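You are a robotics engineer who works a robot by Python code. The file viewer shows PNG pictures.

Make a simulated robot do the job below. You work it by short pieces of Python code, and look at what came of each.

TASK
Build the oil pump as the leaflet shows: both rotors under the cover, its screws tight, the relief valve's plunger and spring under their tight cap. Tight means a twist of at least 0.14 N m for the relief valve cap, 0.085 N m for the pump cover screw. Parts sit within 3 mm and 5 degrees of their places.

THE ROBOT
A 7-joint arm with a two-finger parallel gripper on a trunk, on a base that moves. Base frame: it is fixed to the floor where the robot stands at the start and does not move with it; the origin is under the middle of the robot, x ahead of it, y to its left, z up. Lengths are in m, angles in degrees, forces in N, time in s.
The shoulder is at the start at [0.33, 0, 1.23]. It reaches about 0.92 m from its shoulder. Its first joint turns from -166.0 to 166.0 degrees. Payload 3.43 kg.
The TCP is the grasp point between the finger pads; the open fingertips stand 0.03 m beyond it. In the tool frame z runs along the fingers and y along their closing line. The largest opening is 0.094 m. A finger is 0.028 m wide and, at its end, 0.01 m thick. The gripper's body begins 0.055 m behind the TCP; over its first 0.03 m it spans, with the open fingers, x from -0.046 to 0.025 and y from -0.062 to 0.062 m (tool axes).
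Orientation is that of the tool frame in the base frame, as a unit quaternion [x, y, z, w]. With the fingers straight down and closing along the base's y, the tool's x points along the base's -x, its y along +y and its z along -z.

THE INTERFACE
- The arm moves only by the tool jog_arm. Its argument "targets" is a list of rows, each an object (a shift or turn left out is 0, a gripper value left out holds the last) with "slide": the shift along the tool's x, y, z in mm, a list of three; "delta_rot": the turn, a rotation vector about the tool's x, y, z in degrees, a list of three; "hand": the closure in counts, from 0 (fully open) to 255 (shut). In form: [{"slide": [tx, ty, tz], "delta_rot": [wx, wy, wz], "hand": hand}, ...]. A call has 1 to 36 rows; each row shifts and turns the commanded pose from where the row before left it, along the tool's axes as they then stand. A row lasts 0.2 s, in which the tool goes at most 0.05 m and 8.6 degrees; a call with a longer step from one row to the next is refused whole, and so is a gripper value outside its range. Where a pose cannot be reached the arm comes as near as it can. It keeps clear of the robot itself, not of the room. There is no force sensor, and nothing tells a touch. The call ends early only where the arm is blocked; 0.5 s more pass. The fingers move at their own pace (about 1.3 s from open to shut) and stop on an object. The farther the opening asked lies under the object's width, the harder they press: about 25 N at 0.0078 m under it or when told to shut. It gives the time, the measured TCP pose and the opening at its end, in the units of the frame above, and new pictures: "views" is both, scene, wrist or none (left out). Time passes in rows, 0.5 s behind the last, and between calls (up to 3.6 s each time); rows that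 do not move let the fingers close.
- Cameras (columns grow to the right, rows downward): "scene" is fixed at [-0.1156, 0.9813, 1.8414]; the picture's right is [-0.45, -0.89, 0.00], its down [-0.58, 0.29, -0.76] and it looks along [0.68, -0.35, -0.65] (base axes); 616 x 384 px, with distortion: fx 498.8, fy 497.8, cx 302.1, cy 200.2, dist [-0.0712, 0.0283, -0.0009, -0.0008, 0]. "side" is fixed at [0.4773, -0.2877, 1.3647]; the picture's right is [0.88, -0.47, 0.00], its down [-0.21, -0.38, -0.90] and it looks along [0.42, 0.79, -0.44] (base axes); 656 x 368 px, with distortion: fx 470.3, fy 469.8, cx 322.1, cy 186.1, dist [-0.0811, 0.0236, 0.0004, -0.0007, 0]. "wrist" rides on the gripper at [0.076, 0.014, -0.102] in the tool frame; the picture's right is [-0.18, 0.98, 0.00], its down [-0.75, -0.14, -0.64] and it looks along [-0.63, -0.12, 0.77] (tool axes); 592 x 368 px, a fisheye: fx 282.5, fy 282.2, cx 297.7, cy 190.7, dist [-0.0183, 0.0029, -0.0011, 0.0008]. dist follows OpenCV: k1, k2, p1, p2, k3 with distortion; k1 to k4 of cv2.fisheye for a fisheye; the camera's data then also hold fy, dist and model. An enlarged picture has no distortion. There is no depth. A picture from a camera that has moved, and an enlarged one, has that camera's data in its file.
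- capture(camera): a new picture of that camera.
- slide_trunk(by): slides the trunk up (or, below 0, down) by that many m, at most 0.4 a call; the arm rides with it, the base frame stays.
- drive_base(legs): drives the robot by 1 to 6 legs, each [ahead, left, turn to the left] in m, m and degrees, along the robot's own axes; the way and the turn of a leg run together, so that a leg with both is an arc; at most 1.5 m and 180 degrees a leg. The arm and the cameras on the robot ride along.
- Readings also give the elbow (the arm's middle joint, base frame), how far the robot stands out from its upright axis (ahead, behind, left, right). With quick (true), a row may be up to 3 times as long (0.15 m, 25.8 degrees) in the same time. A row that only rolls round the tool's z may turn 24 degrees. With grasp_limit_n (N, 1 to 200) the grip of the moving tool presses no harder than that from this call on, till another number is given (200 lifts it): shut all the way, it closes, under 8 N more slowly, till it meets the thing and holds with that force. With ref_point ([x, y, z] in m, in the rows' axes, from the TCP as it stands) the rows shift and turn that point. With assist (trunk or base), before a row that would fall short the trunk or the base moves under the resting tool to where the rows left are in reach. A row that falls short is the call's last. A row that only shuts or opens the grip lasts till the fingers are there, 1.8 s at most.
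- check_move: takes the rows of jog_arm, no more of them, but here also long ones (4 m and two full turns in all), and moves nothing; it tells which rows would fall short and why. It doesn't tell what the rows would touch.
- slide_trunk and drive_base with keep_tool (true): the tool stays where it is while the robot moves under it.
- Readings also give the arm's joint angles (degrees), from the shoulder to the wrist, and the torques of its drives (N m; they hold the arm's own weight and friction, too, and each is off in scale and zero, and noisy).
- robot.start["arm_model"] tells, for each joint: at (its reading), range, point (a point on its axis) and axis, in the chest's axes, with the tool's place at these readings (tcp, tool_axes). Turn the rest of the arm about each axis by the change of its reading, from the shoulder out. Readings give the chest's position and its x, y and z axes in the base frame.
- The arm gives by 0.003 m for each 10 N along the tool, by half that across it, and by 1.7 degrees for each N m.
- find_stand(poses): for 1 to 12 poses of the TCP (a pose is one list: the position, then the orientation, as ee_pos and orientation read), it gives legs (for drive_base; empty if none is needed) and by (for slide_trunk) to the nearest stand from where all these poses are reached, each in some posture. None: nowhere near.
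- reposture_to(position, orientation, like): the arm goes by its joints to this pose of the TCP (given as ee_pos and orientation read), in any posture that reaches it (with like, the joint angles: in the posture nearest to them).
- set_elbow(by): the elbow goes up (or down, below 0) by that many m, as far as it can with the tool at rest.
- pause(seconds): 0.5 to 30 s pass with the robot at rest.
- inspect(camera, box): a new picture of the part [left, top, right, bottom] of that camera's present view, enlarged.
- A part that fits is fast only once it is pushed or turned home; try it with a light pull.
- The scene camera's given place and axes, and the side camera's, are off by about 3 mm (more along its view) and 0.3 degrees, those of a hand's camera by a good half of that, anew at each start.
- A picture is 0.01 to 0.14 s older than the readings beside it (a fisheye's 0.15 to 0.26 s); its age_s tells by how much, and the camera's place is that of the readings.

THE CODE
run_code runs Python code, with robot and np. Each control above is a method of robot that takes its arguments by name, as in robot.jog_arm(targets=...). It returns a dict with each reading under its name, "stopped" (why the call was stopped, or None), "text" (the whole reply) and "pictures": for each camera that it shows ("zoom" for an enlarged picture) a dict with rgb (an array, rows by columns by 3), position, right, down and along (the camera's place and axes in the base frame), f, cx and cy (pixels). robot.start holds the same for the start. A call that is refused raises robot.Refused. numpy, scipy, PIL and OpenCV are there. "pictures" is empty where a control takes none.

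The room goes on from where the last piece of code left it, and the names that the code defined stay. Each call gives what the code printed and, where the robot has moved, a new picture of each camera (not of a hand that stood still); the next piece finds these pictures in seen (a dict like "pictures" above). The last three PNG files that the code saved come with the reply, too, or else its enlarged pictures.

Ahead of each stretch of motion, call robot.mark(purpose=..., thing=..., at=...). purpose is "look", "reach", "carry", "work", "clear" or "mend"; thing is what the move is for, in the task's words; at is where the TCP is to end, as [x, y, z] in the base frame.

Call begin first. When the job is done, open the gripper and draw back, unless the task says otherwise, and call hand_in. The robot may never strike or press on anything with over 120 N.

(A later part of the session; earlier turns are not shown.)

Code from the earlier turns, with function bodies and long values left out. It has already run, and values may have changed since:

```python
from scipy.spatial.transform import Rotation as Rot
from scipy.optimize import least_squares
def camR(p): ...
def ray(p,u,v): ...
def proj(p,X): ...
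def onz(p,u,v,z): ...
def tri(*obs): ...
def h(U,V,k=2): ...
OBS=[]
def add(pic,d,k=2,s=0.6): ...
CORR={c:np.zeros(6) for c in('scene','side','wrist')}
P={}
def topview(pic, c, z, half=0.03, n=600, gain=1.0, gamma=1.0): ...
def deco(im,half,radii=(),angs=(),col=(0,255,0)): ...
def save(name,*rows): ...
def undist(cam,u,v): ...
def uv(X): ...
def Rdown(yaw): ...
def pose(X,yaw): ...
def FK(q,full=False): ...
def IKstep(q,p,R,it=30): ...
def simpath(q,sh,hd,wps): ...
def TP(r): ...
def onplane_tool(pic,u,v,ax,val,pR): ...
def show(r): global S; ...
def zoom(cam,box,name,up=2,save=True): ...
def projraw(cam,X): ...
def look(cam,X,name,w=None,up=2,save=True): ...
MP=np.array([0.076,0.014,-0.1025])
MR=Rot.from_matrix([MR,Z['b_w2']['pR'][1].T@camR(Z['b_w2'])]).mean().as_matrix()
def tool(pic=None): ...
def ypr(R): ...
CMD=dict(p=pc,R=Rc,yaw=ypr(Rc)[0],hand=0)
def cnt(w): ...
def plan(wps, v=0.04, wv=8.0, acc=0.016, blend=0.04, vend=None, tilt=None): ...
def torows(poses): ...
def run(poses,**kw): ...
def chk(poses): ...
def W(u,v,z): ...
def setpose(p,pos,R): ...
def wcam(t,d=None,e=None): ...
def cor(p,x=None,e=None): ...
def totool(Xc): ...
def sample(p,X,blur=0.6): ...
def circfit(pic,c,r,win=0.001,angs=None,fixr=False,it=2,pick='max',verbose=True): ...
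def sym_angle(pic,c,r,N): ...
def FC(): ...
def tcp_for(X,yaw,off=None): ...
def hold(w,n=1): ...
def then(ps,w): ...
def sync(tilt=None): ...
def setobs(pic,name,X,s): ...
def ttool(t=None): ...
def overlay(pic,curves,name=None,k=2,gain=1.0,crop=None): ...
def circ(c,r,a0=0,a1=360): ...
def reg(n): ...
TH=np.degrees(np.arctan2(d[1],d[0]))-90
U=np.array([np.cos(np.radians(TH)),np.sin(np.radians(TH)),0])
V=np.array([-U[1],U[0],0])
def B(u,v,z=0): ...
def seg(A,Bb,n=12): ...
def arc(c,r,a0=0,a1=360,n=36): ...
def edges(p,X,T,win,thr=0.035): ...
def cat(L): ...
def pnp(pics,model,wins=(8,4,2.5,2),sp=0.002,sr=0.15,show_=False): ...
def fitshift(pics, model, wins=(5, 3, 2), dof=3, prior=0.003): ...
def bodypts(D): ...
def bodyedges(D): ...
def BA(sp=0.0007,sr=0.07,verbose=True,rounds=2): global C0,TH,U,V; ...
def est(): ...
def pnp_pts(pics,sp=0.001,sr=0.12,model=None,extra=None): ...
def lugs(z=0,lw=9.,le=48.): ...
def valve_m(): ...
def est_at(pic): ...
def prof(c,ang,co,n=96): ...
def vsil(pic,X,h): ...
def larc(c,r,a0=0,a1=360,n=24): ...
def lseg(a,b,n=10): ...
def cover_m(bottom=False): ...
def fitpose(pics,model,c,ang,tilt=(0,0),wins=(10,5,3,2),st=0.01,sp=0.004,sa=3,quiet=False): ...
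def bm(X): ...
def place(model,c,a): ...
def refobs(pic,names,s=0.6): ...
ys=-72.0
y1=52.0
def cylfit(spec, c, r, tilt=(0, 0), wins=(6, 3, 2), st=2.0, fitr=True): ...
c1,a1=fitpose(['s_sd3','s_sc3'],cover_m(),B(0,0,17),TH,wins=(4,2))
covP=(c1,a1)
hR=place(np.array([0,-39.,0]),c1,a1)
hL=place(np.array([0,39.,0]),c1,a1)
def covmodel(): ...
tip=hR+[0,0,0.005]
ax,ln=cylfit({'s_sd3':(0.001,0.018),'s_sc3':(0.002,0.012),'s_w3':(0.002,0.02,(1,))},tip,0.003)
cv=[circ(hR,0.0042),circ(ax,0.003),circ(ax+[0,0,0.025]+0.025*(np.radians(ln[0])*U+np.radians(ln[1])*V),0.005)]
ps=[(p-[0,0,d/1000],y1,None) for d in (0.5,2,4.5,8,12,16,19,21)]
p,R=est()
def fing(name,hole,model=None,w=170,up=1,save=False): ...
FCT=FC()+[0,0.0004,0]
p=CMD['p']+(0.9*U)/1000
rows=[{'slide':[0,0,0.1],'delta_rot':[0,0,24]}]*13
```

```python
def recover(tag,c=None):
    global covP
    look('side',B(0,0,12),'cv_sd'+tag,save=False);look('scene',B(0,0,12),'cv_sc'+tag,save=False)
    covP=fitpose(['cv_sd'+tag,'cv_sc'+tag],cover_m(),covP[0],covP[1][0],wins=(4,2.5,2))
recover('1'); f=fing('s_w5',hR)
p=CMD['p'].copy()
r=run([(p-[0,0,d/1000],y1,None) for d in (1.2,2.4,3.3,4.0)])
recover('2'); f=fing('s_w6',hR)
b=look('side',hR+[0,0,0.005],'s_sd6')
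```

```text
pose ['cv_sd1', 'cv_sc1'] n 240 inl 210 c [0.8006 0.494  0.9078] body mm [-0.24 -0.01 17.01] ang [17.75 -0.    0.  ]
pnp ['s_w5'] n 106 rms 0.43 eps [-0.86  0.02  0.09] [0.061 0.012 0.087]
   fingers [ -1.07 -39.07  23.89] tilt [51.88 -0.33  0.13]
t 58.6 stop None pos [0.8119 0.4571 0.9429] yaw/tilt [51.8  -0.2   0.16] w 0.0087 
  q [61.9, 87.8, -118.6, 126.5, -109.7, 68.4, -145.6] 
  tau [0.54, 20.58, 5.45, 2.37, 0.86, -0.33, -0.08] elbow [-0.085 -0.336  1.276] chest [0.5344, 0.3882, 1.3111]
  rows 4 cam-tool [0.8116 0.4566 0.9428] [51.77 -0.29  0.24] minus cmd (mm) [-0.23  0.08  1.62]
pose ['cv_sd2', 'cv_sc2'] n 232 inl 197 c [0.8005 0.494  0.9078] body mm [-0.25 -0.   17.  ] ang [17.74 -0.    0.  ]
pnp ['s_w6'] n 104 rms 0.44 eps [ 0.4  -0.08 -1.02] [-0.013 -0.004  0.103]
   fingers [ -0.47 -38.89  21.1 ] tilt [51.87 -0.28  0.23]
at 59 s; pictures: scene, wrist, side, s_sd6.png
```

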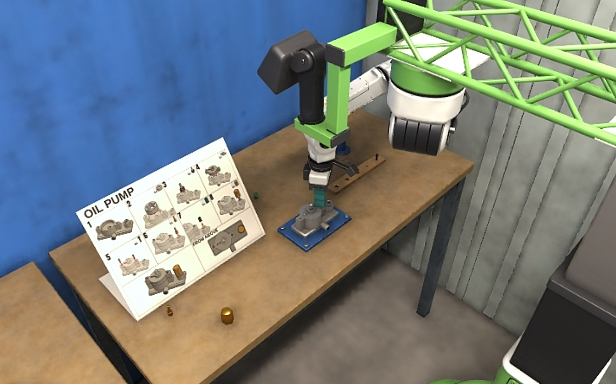

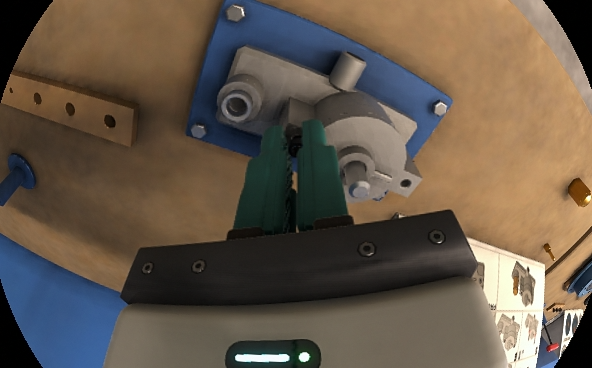

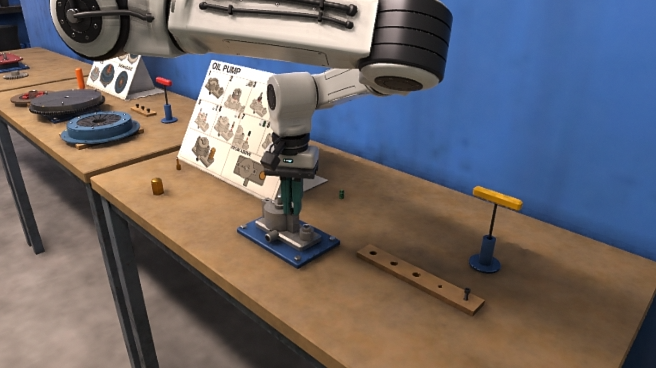

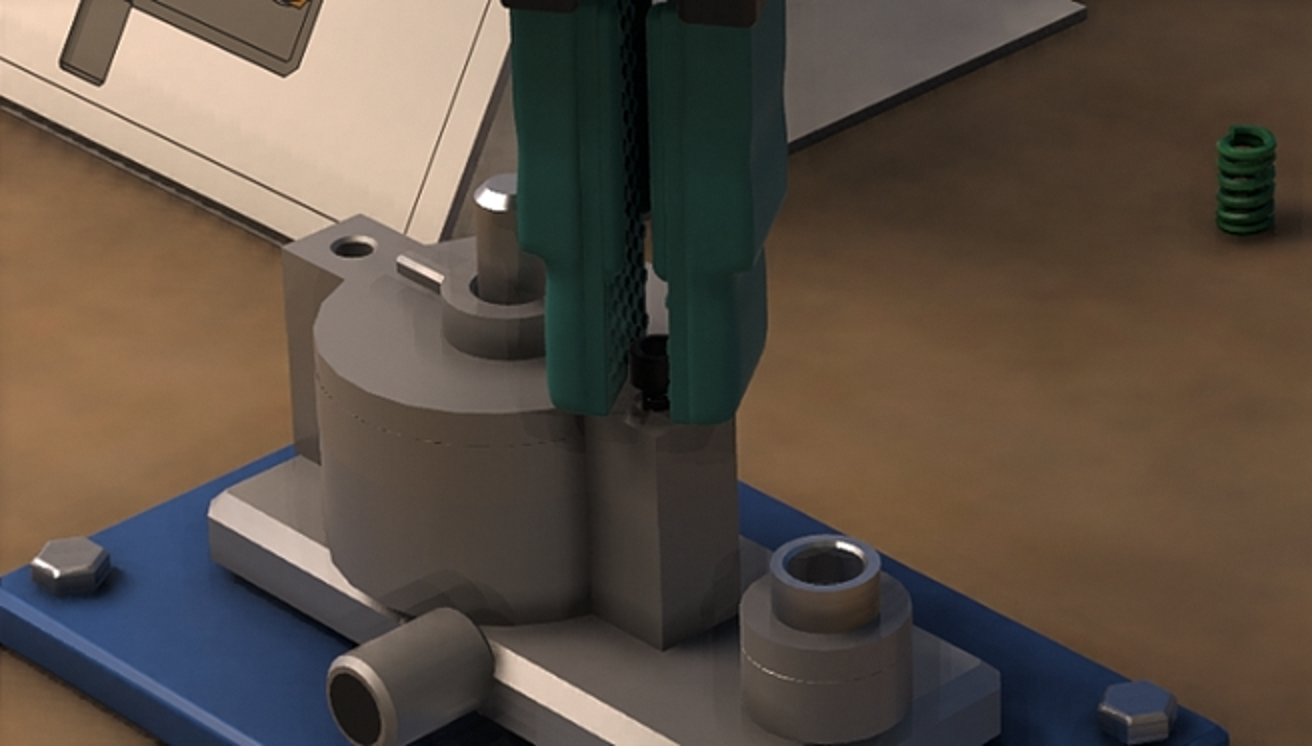

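```python
def roll(total,dz=0.0,w=None,step=23.9,ease=(8,16),p=None,y=None):
    # total > 0: clockwise seen from above
    p=CMD['p'] if p is None else p; y=CMD['yaw'] if y is None else y
    n=1
    while True:
        i=np.arange(n); e=np.array(list(ease)+[step]); st=np.minimum(e[np.minimum(i,len(ease))],e[np.minimum(n-1-i,len(ease))])
        if st.sum()>=abs(total): break
        n+=1
    s=np.cumsum(st)/st.sum()
    return [(p-[0,0,dz*k],y-total*k,w) for k in s]
ps=roll(300,0.0003); chk(ps)
r=run(ps)
recover('3')
b=look('side',hR+[0,0,0.005],'s_sd7')
b=look('scene',hR+[0,0,0.005],'s_sc7')
a=look('wrist',hR+[0,0,0.005],'s_w7',w=98)
```

```text
15 every row is in reach
t 62.0 stop None pos [0.8124 0.4572 0.9412] yaw/tilt [112.18  -0.22  -0.13] w 0.0086 
  q [76.1, 59.9, -103.2, 127.7, -121.6, 98.4, 137.8] 
  tau [1.35, 16.79, 5.9, 3.28, 0.19, -0.23, -0.1] elbow [-0.175 -0.318  1.118] chest [0.5343, 0.3883, 1.3105]
  rows 15 cam-tool [0.8118 0.4565 0.9418] [112.22  -0.3   -0.17] minus cmd (mm) [-0.05 -0.08  0.93]
pose ['cv_sd3', 'cv_sc3'] n 229 inl 193 c [0.8005 0.494  0.9078] body mm [-0.28  0.01 17.  ] ang [17.68 -0.    0.  ]
at 62 s; pictures: scene, wrist, side, s_sd7.png, s_sc7.png, s_w7.png
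```

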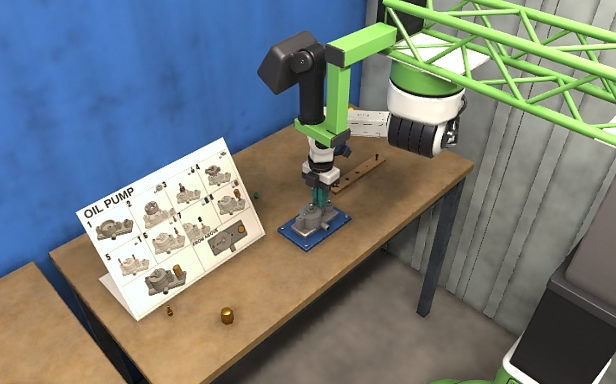

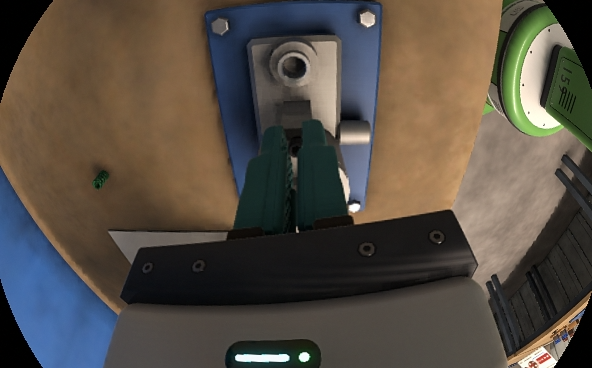

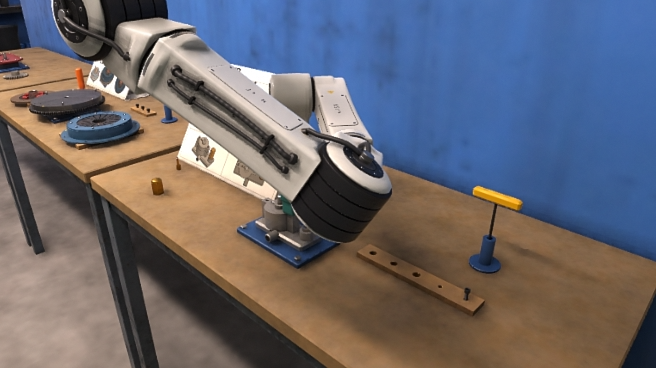

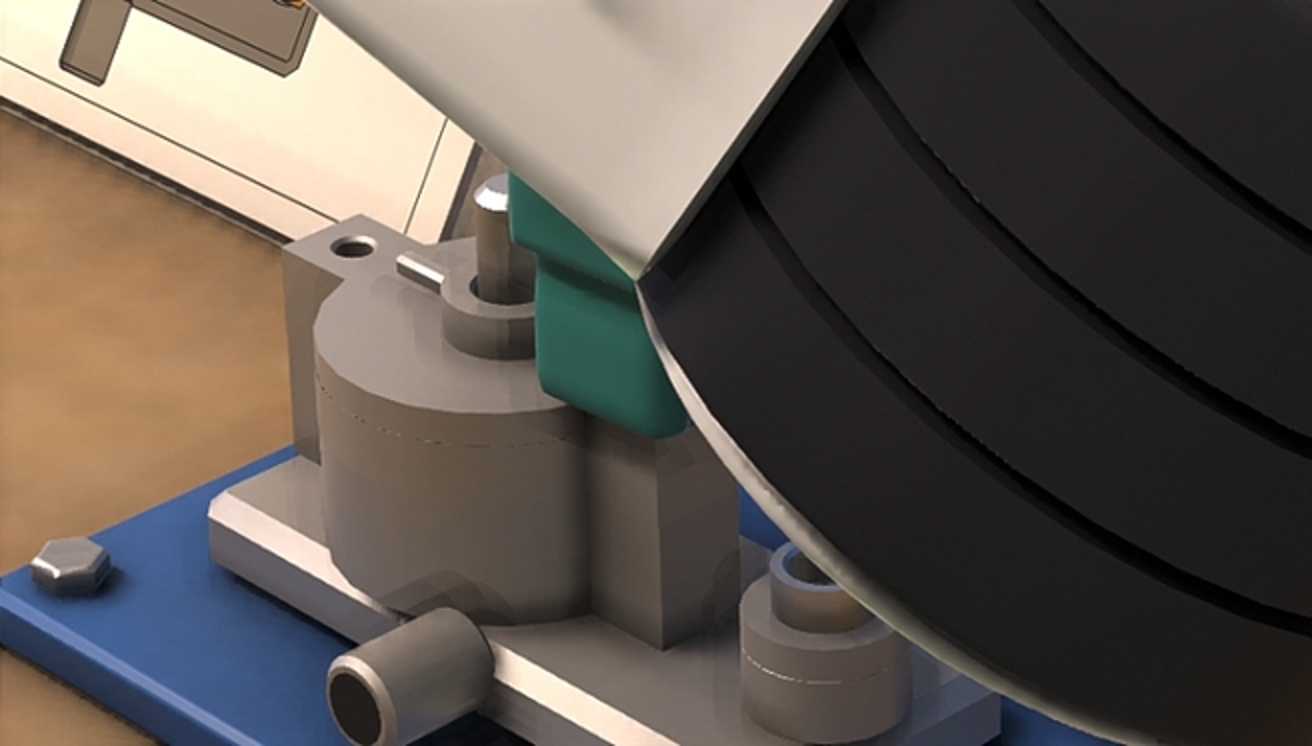

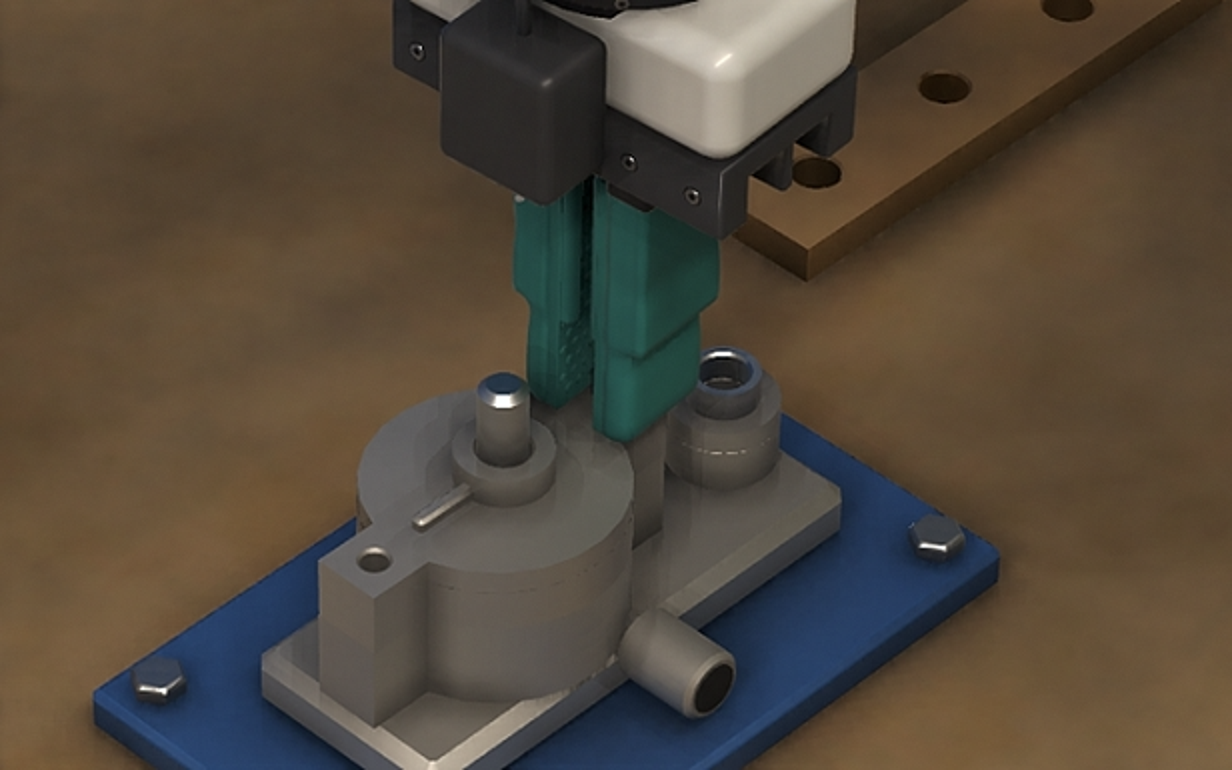

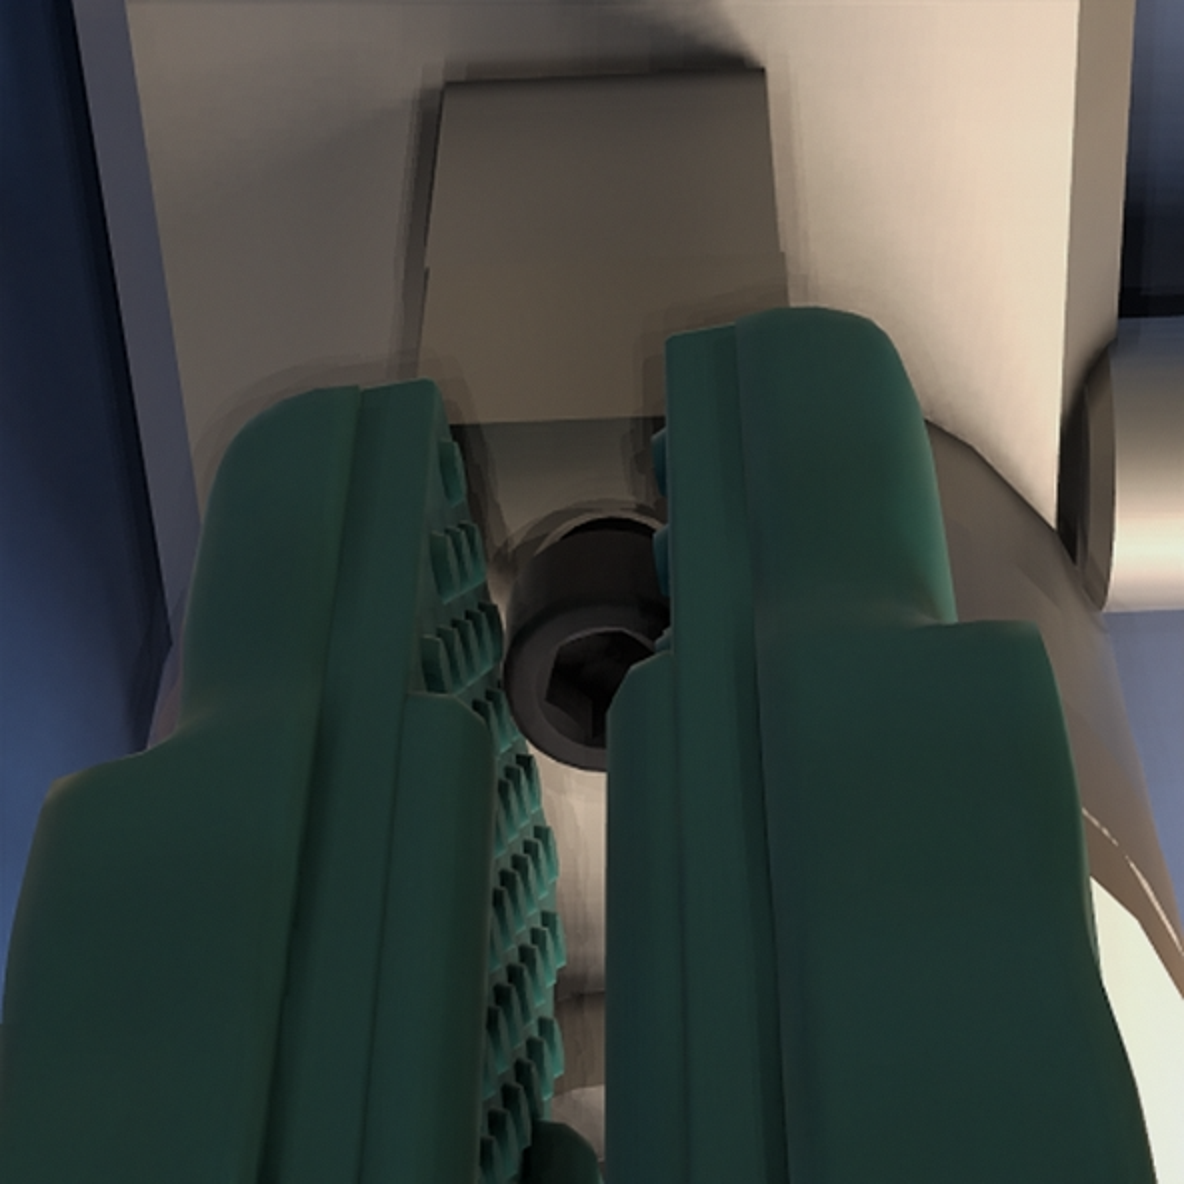

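```python
p=CMD['p'].copy(); y=CMD['yaw']
robot.mark(purpose='clear',thing='pump cover screw',at=list(p+[0,0,0.03]))
r=run([(p+[0,0,0.001],y,None),(p+[0,0,0.001],y,0.022)])
p=CMD['p'].copy()
t=tcp_for(P['s2']+[0,0,0.012],ys,FCT)
ps=plan([([p[0],p[1],0.985],y+6,0.022),([t[0]-0.005,t[1]+0.01,0.975],ys-4,0.022),([t[0],t[1],0.945],ys,0.022),(t,ys,0.022)],blend=[0.02,0.03,0.01],v=0.04,wv=8.5,acc=0.012)
chk(ps)
robot.mark(purpose='reach',thing='pump cover screw',at=list(t-[0,0,0.017]))
r=run(ps)
a=look('wrist',P['s2'],'s_w8',w=150)
b=look('side',hR+[0,0,0.005],'s_sd8')
b=look('scene',hR+[0,0,0.005],'s_sc8')
```

```text
t 62.8 stop None pos [0.813  0.4551 0.941 ] yaw/tilt [111.6   -0.22  -0.13] w 0.0219 
  q [76.3, 59.8, -103.2, 127.5, -121.7, 98.3, 138.0] 
  tau [0.62, 17.12, 6.04, 4.27, 1.26, -0.16, -0.05] elbow [-0.178 -0.317  1.114] chest [0.5343, 0.3896, 1.3105]
  rows 2 cam-tool [0.8124 0.456  0.9395] [111.76  -0.3   -0.16] minus cmd (mm) [ 0.55 -0.55 -2.36]
25 every row is in reach
t 68.2 stop None pos [0.9857 0.1426 0.9093] yaw/tilt [-72.18   0.16   0.03] w 0.0219 
  q [87.2, 80.7, -110.6, 78.0, -95.2, 68.0, -97.1] 
  tau [0.4, 28.74, 8.08, 1.65, 1.37, -0.09, -0.12] elbow [-0.237 -0.383  1.24 ] chest [0.5337, 0.3885, 1.312]
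  rows 25 cam-tool [0.9857 0.1421 0.9089] [-72.19  -0.01  -0.  ] minus cmd (mm) [-0.81 -1.62 -2.94]
at 68 s; pictures: scene, wrist, side, s_w8.png, s_sd8.png, s_sc8.png
```

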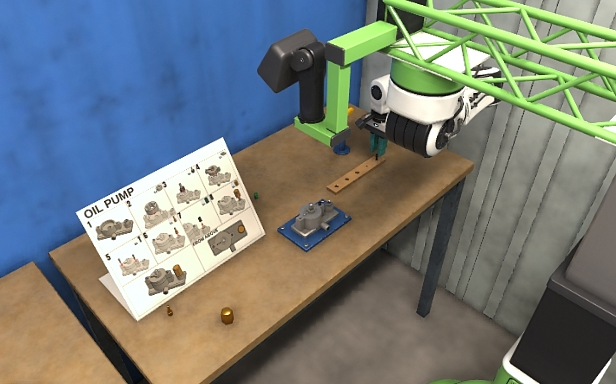

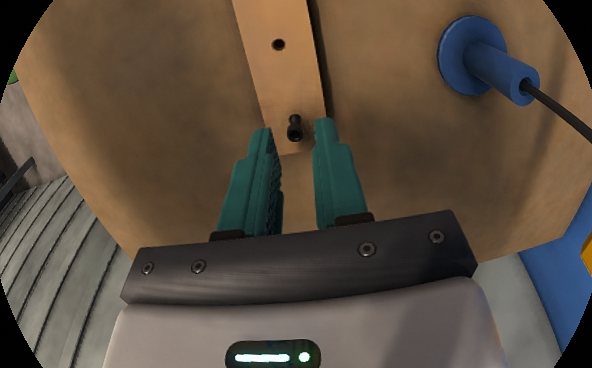

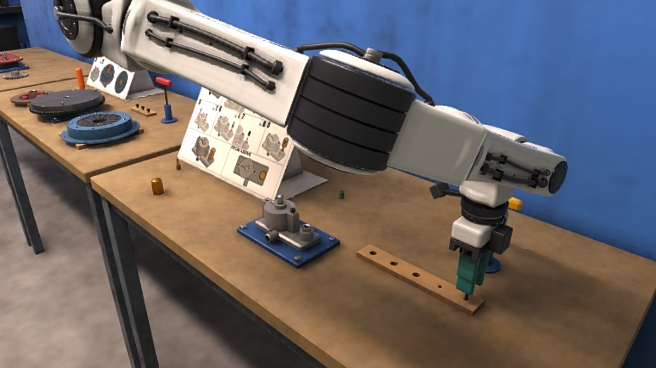

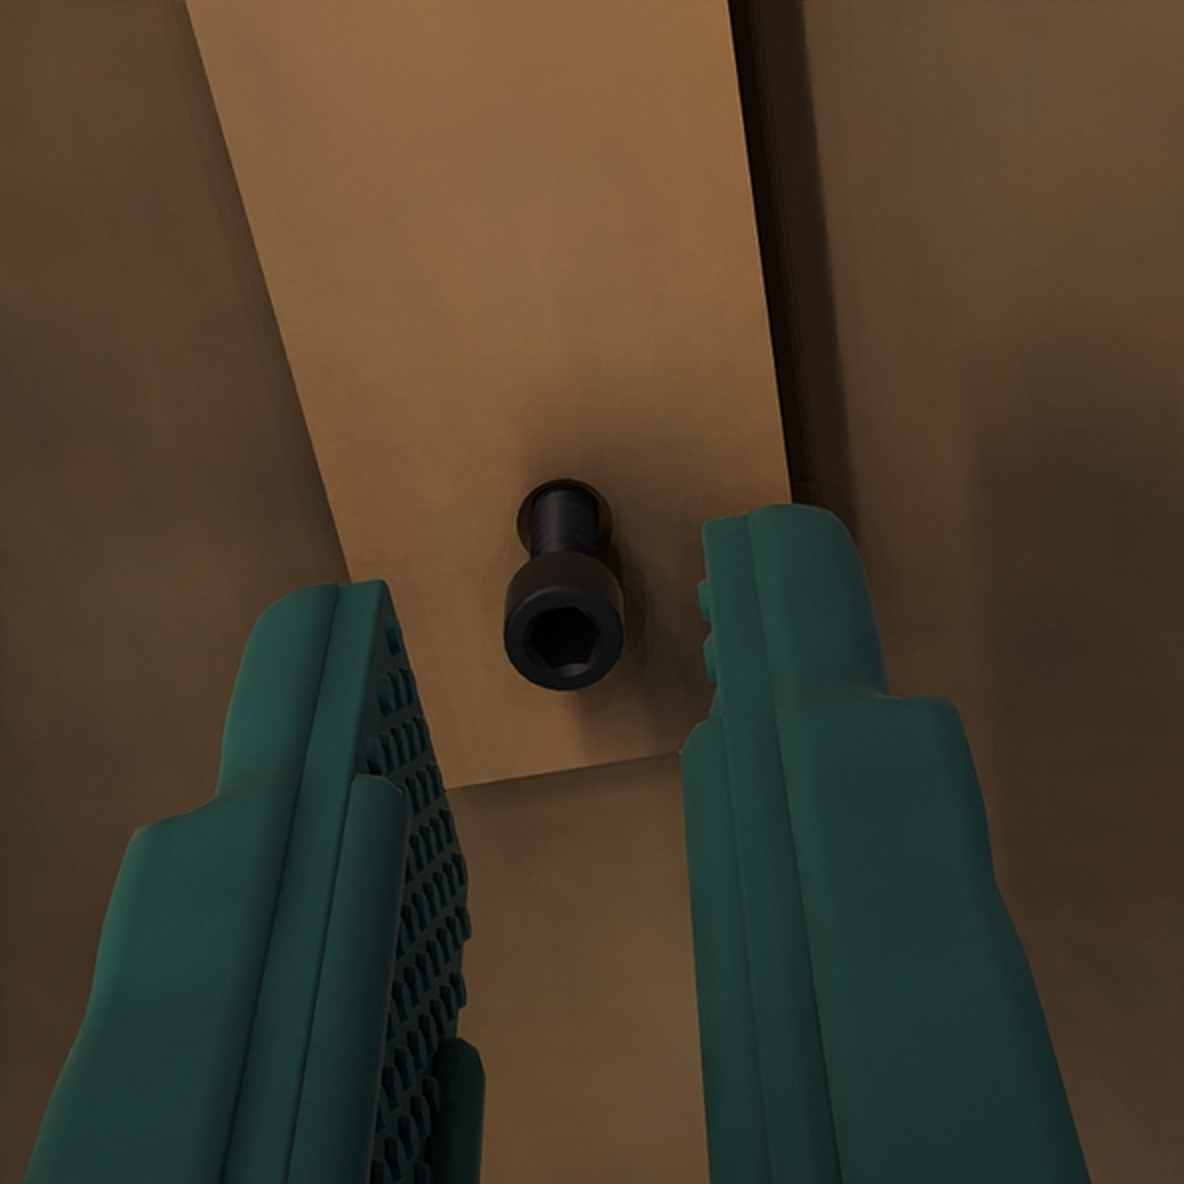

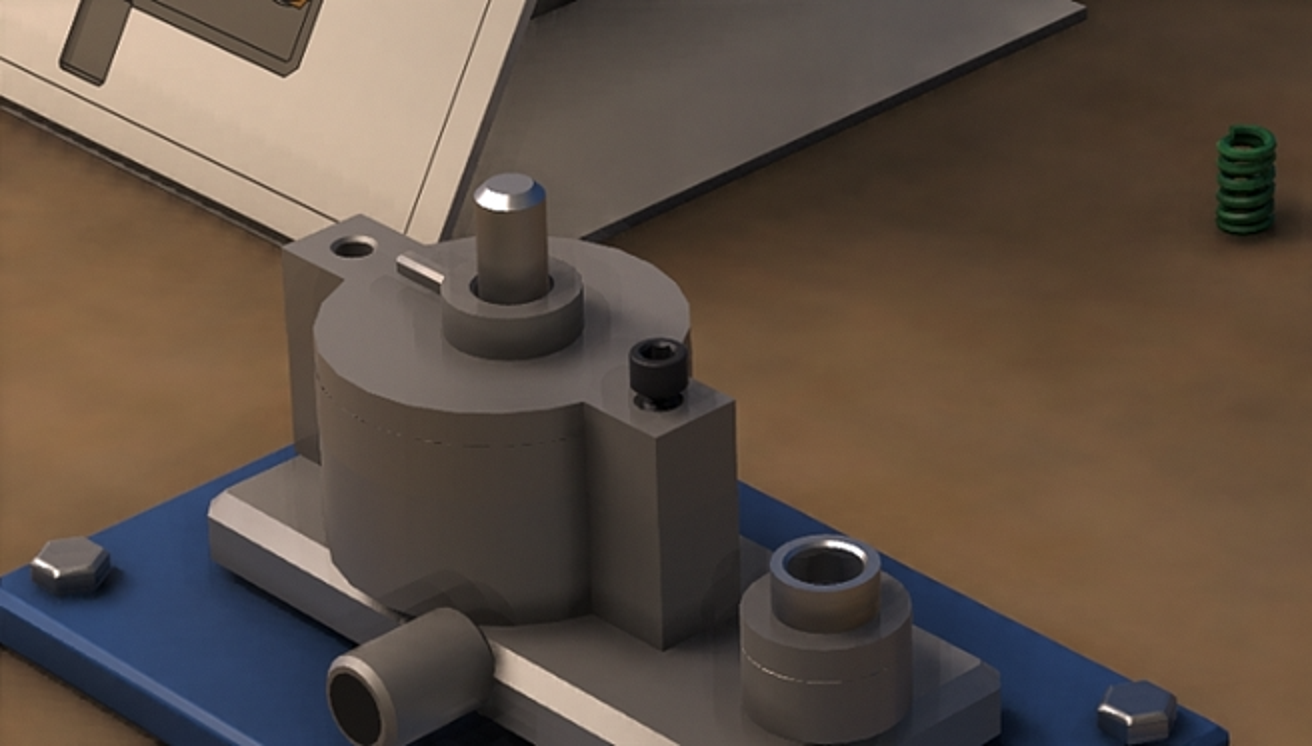

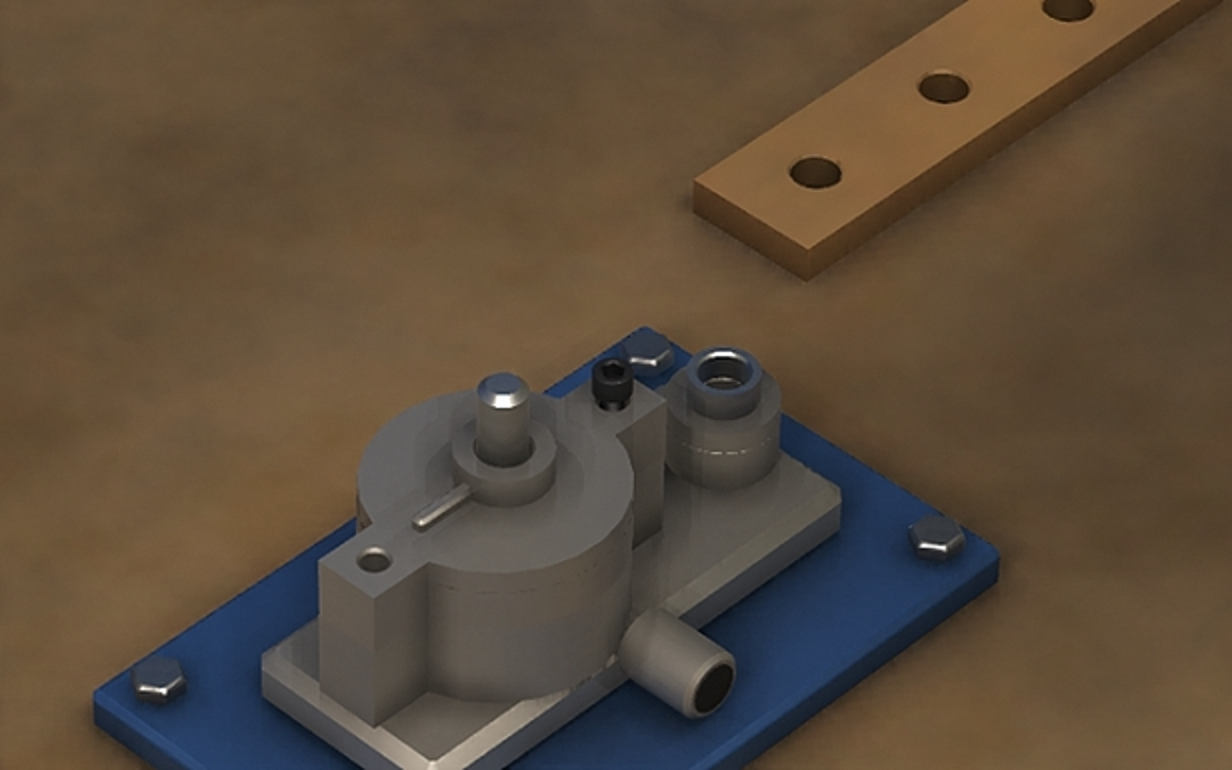

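```python
def head_m(pic):
    # silhouette of a screw head as seen from that picture; mm, origin at the middle of its top
    return None
def headfit(pics,c,wins=(5,3,2)):
    c=np.array(c,float); L={}
    d=np.zeros(3)
    def model(n,c):
        o=cor(n)['position']; az=np.degrees(np.arctan2(o[1]-c[1],o[0]-c[0]))-TH
        s=np.array([-np.sin(np.radians(az+TH)),np.cos(np.radians(az+TH)),0])
        return cat([arc(c-[0,0,0.0058],0.00485,az-65,az+65,16),arc(c-[0,0,0.0002],0.0048,az+115,az+245,16),seg(c+0.005*s-[0,0,0.005],c+0.005*s-[0,0,0.001],8),seg(c-0.005*s-[0,0,0.005],c-0.005*s-[0,0,0.001],8)])
    for win in wins:
        D=[(cor(n),model(n,c)[0])+edges(cor(n),model(n,c)[0]+d,model(n,c)[1],win) for n in pics]
        s=least_squares(lambda x:np.r_[np.concatenate([((proj(p,X[ok]+x)-q[ok])*nn[ok]).sum(1)/0.5 for p,X,q,nn,ok in D]),x/0.005],d,loss='cauchy',f_scale=max(1,win/3),x_scale=1e-3); d=s.x
    print('head',pics,'inl',int((np.abs(s.fun[:-3])<1.5).sum()),'/',len(s.fun)-3,'body mm',np.round(bm(c+d),2)); return c+d
hd=headfit(['s_sd8','s_sc8'],B(0,-39,26))
h2=headfit(['s_sd','r_sc','r_w'],P['s2']); print(bm(P['s2']),bm(P['rh2']),bm(P['rNLb']))
save('t2',[overlay(n,[circ(hd,0.0048),circ(hd-[0,0,0.006],0.005),circ(hR,0.0042)],k=k,gain=2,crop=(hd-[0,0,0.004],250)) for n,k in(('s_sc8',10),('s_sd8',8),('s_sd6',8))])
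add('s_w8',dict(s2=(564,638),rNRt=(445,789)),s=1.5); P['sh1']=P['s1']-[0,0,P['s1'][2]-P['rh2'][2]]
a=look('wrist',P['sh1'],'s_w8b',w=98,save=False); x,_=circfit('s_w8b',P['sh1'],0.0042,0.0015); setobs('s_w8b','sh1',x,1.0)
pnp_pts(['s_w8','s_w8b'],sp=0.0012)
p,R=est(); print('fingers minus head top (u,v,z)',bm(p+R@FCT)-bm(P['s2']))
b=look('side',P['s2'],'s_sd9')
k=p+R@(FCT+[-0.0137,0.011+0.0012,0]); print((proj(cor('s_sd9'),k)[0]+0.5)*2-0.5)
```

```text
head ['s_sd8', 's_sc8'] inl 78 / 96 body mm [  0.04 -39.27  25.89]
head ['s_sd', 'r_sc', 'r_w'] inl 130 / 142 body mm [  70.09 -390.64  -20.57]
[  70.2028 -390.4866  -20.8552] [  70.1275 -290.1203  -41.5743] [  50.3173 -165.2754  -52.1459]
s_w8b centre [0.9706 0.1911 0.8492] r 4.22 inliers 21 / 90
pnp ['s_w8', 's_w8b'] n 6 rms 3.69 eps [1.01 0.26 0.39] [-0.041  0.122 -0.024]
fingers minus head top (u,v,z) [-0.5561 -1.3598  9.479 ]
[794.7138 321.8537]
at 68 s; pictures: t2.png, s_sd9.png
```

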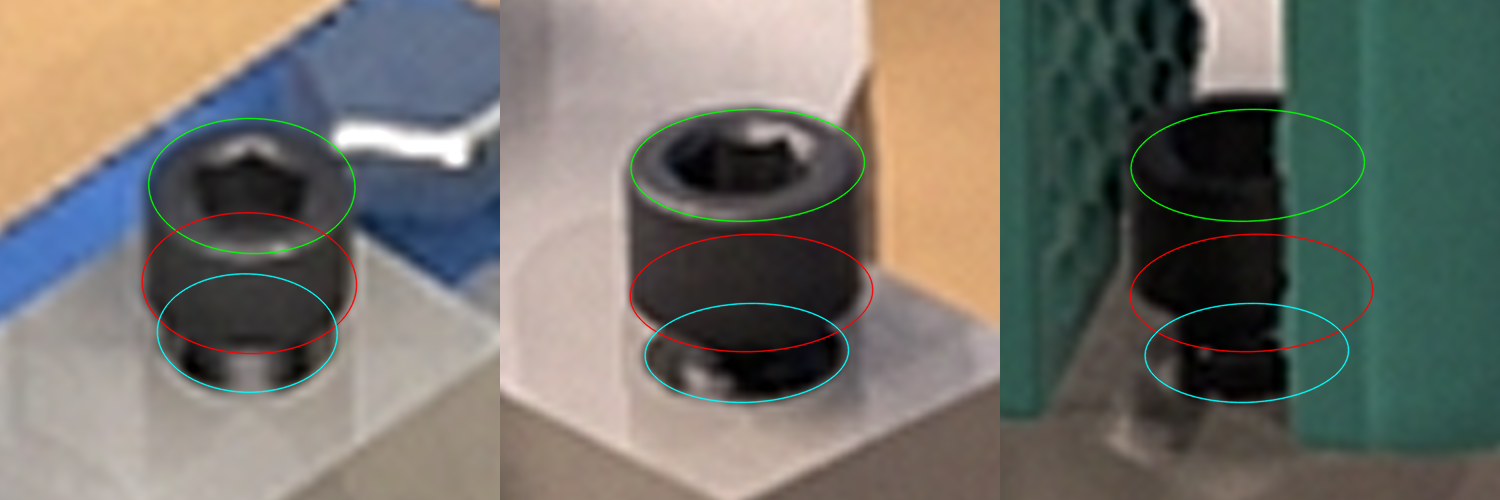

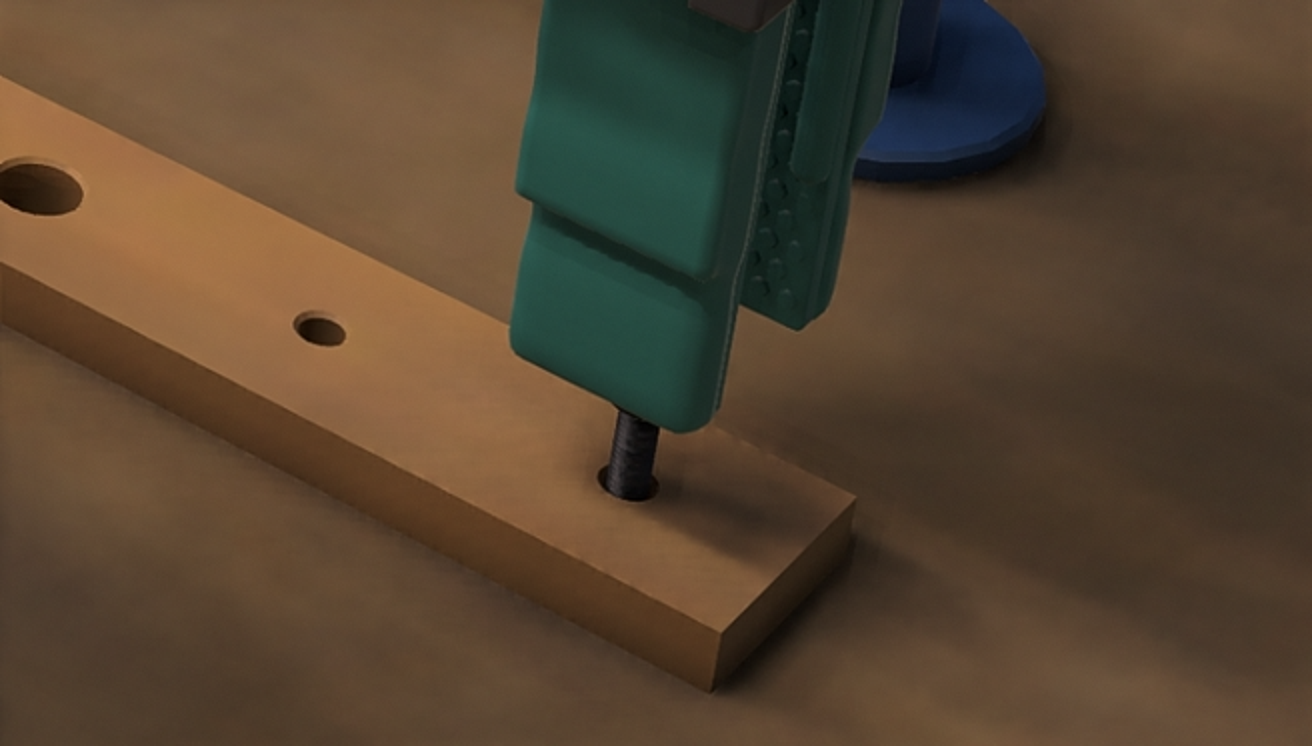

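```python
OBS[:]=[o for o in OBS if o[0]!='s_w8b']
def tocam(Xt): return Rot.from_rotvec(CORR['wrist'][3:]).inv().apply(MR.T@(Xt-MP)-CORR['wrist'][:3])
P['T_c22']=tocam(FCT+[-0.0137,0.011+0.0012,0]); add('s_sd9',dict(T_c22=(799,330)),s=1.0)
P['s2']=h2
pnp_pts(['s_w8','s_sd9'],sp=0.0015)
p,R=est(); d=bm(p+R@FCT)-bm(P['s2']); print('fingers minus head top (u,v,z)',d)
g=CMD['p']-(d[0]*0.7*U+d[1]*0.7*V)/1000-[0,0,(d[2]+4.6)/1000]
ps=plan([(g,ys,0.02)],v=0.008,acc=0.005)
r=run(then(ps,0.0))
a=look('wrist',P['s2'],'s_w9',w=98)
b=look('side',P['s2'],'s_sd10')
```

```text
pnp ['s_w8', 's_sd9'] n 6 rms 3.53 eps [ 1.43 -0.32 -0.51] [-0.026  0.11  -0.155]
fingers minus head top (u,v,z) [-0.3558 -1.8339  8.2781]
t 69.5 stop None pos [0.9854 0.1449 0.8964] yaw/tilt [-72.18   0.09  -0.07] w 0.0092 
  q [86.7, 79.6, -111.3, 77.0, -95.8, 67.2, -97.2] 
  tau [1.03, 29.3, 7.76, 1.6, 1.37, -0.12, -0.17] elbow [-0.233 -0.381  1.234] chest [0.5336, 0.3885, 1.312]
  rows 4 cam-tool [0.9862 0.1446 0.8964] [-72.12  -0.     0.04] minus cmd (mm) [-0.2  -0.38 -2.58]
at 70 s; pictures: scene, wrist, side, s_w9.png, s_sd10.png
```

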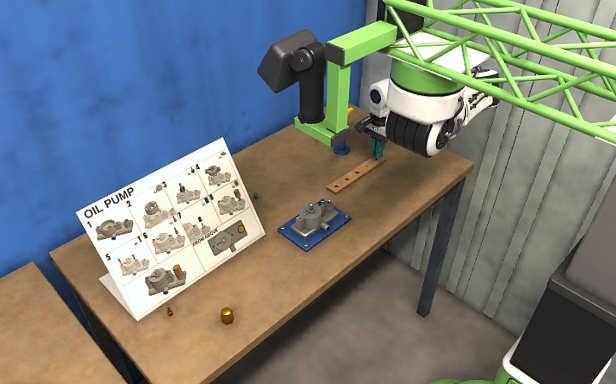

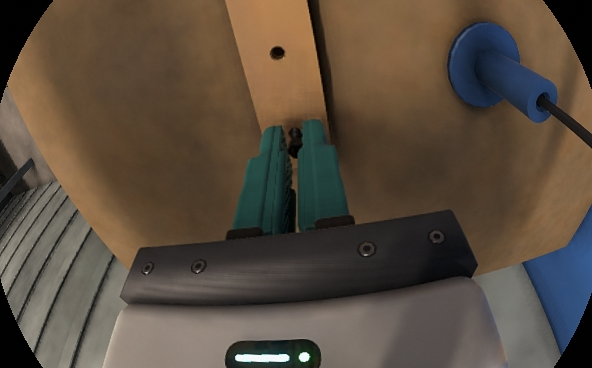

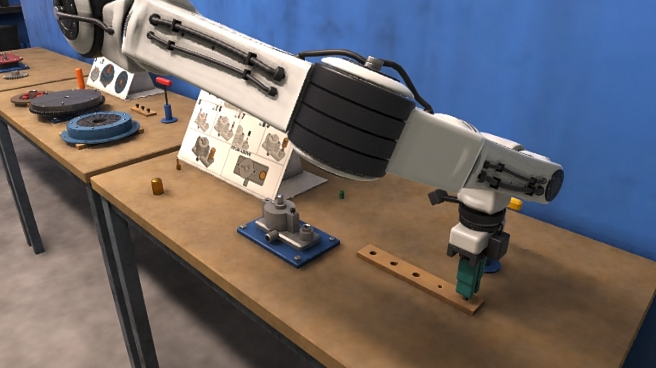

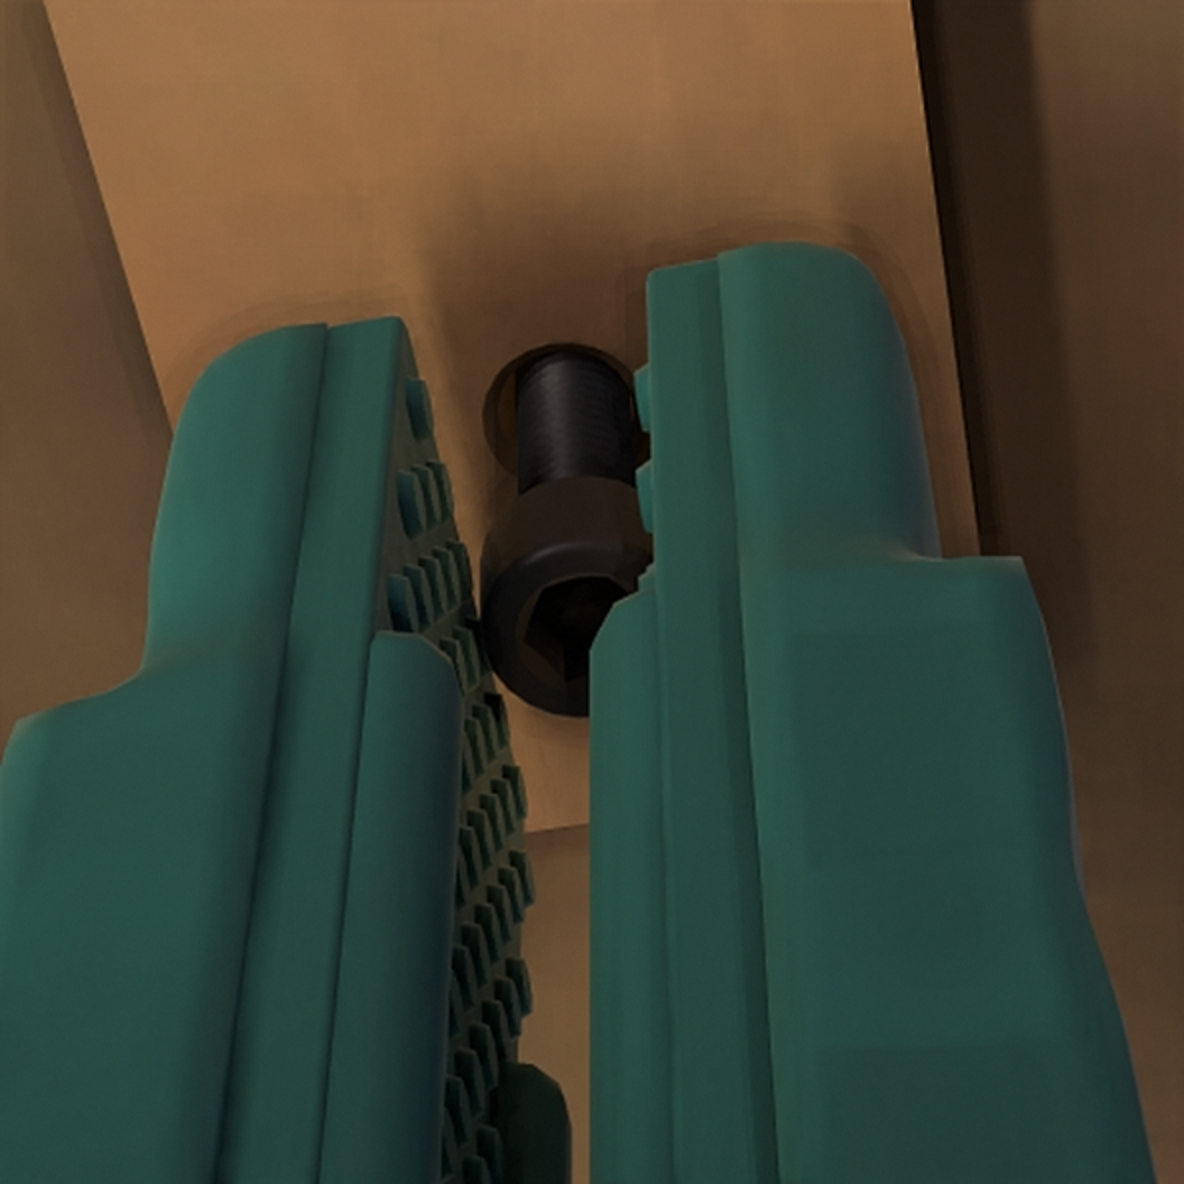

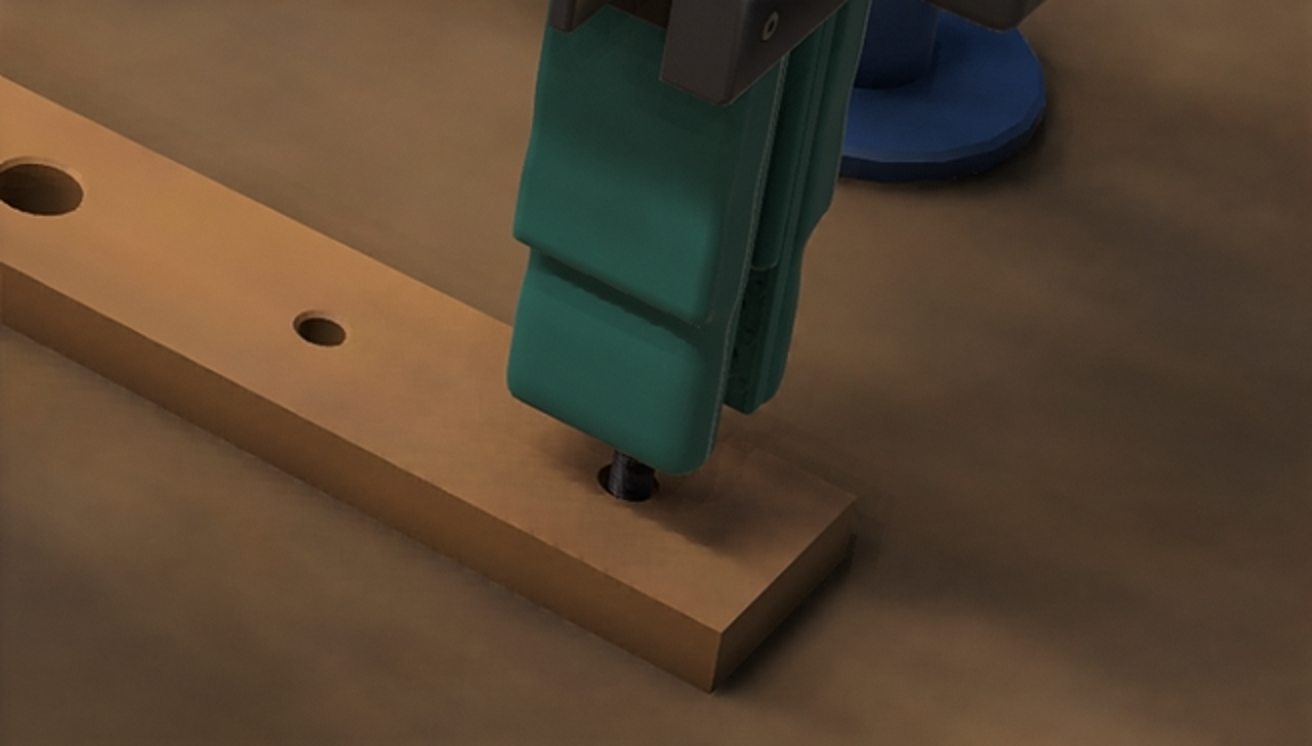

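```python
CMD['p']=CMD['p']-[0,0,0.0018]
p=CMD['p'].copy(); y1=64.0
hL=B(-0.15,39.0,17); hR=B(-0.1,-39.1,17)
t=tcp_for(hL+[0,0,0.005+0.0265],y1,FCT); print(t)
ps=plan([([p[0],p[1],0.925],ys,None),([p[0]-0.03,p[1]+0.04,0.995],ys+25,None),([t[0],t[1],1.012],y1,None),(t,y1,None)],blend=[0.012,0.04,0.012],v=0.04,wv=8.5,acc=0.01)
chk(ps)
robot.mark(purpose='carry',thing='pump cover screw',at=list(t-[0,0,0.026]))
r=run(ps)
a=look('wrist',hL+[0,0,0.01],'s_w11',w=170)
b=look('side',hL+[0,0,0.005],'s_sd11')
b=look('scene',hL+[0,0,0.005],'s_sc11')
ax,ln=cylfit({'s_sd11':(0.002,0.016),'s_sc11':(0.002,0.012)},hL+[0,0,0.005],0.00292)
recover('4')
```

```text
[0.7886 0.531  0.9692]
21 every row is in reach
t 74.2 stop None pos [0.7877 0.5323 0.9709] yaw/tilt [63.76 -0.02  0.26] w 0.0091 
  q [48.7, 86.8, -112.6, 127.9, -106.8, 74.3, -144.3] 
  tau [0.38, 20.73, 6.69, 2.7, 1.38, -0.29, -0.11] elbow [-0.02  -0.275  1.274] chest [0.5347, 0.3903, 1.3098]
  rows 21 cam-tool [0.7875 0.531  0.9706] [63.67 -0.12  0.23] minus cmd (mm) [-1.07 -0.06  1.4 ]
cyl ['s_sd11', 's_sc11'] n 96 inl 96 body mm [ 0.64 38.9  22.  ] lean [-0.65  1.43] r 2.84
pose ['cv_sd4', 'cv_sc4'] n 315 inl 267 c [0.8006 0.4939 0.9077] body mm [-0.24 -0.04 16.96] ang [17.68  0.    0.  ]
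at 74 s; pictures: scene, wrist, side, s_w11.png, s_sd11.png, s_sc11.png
```

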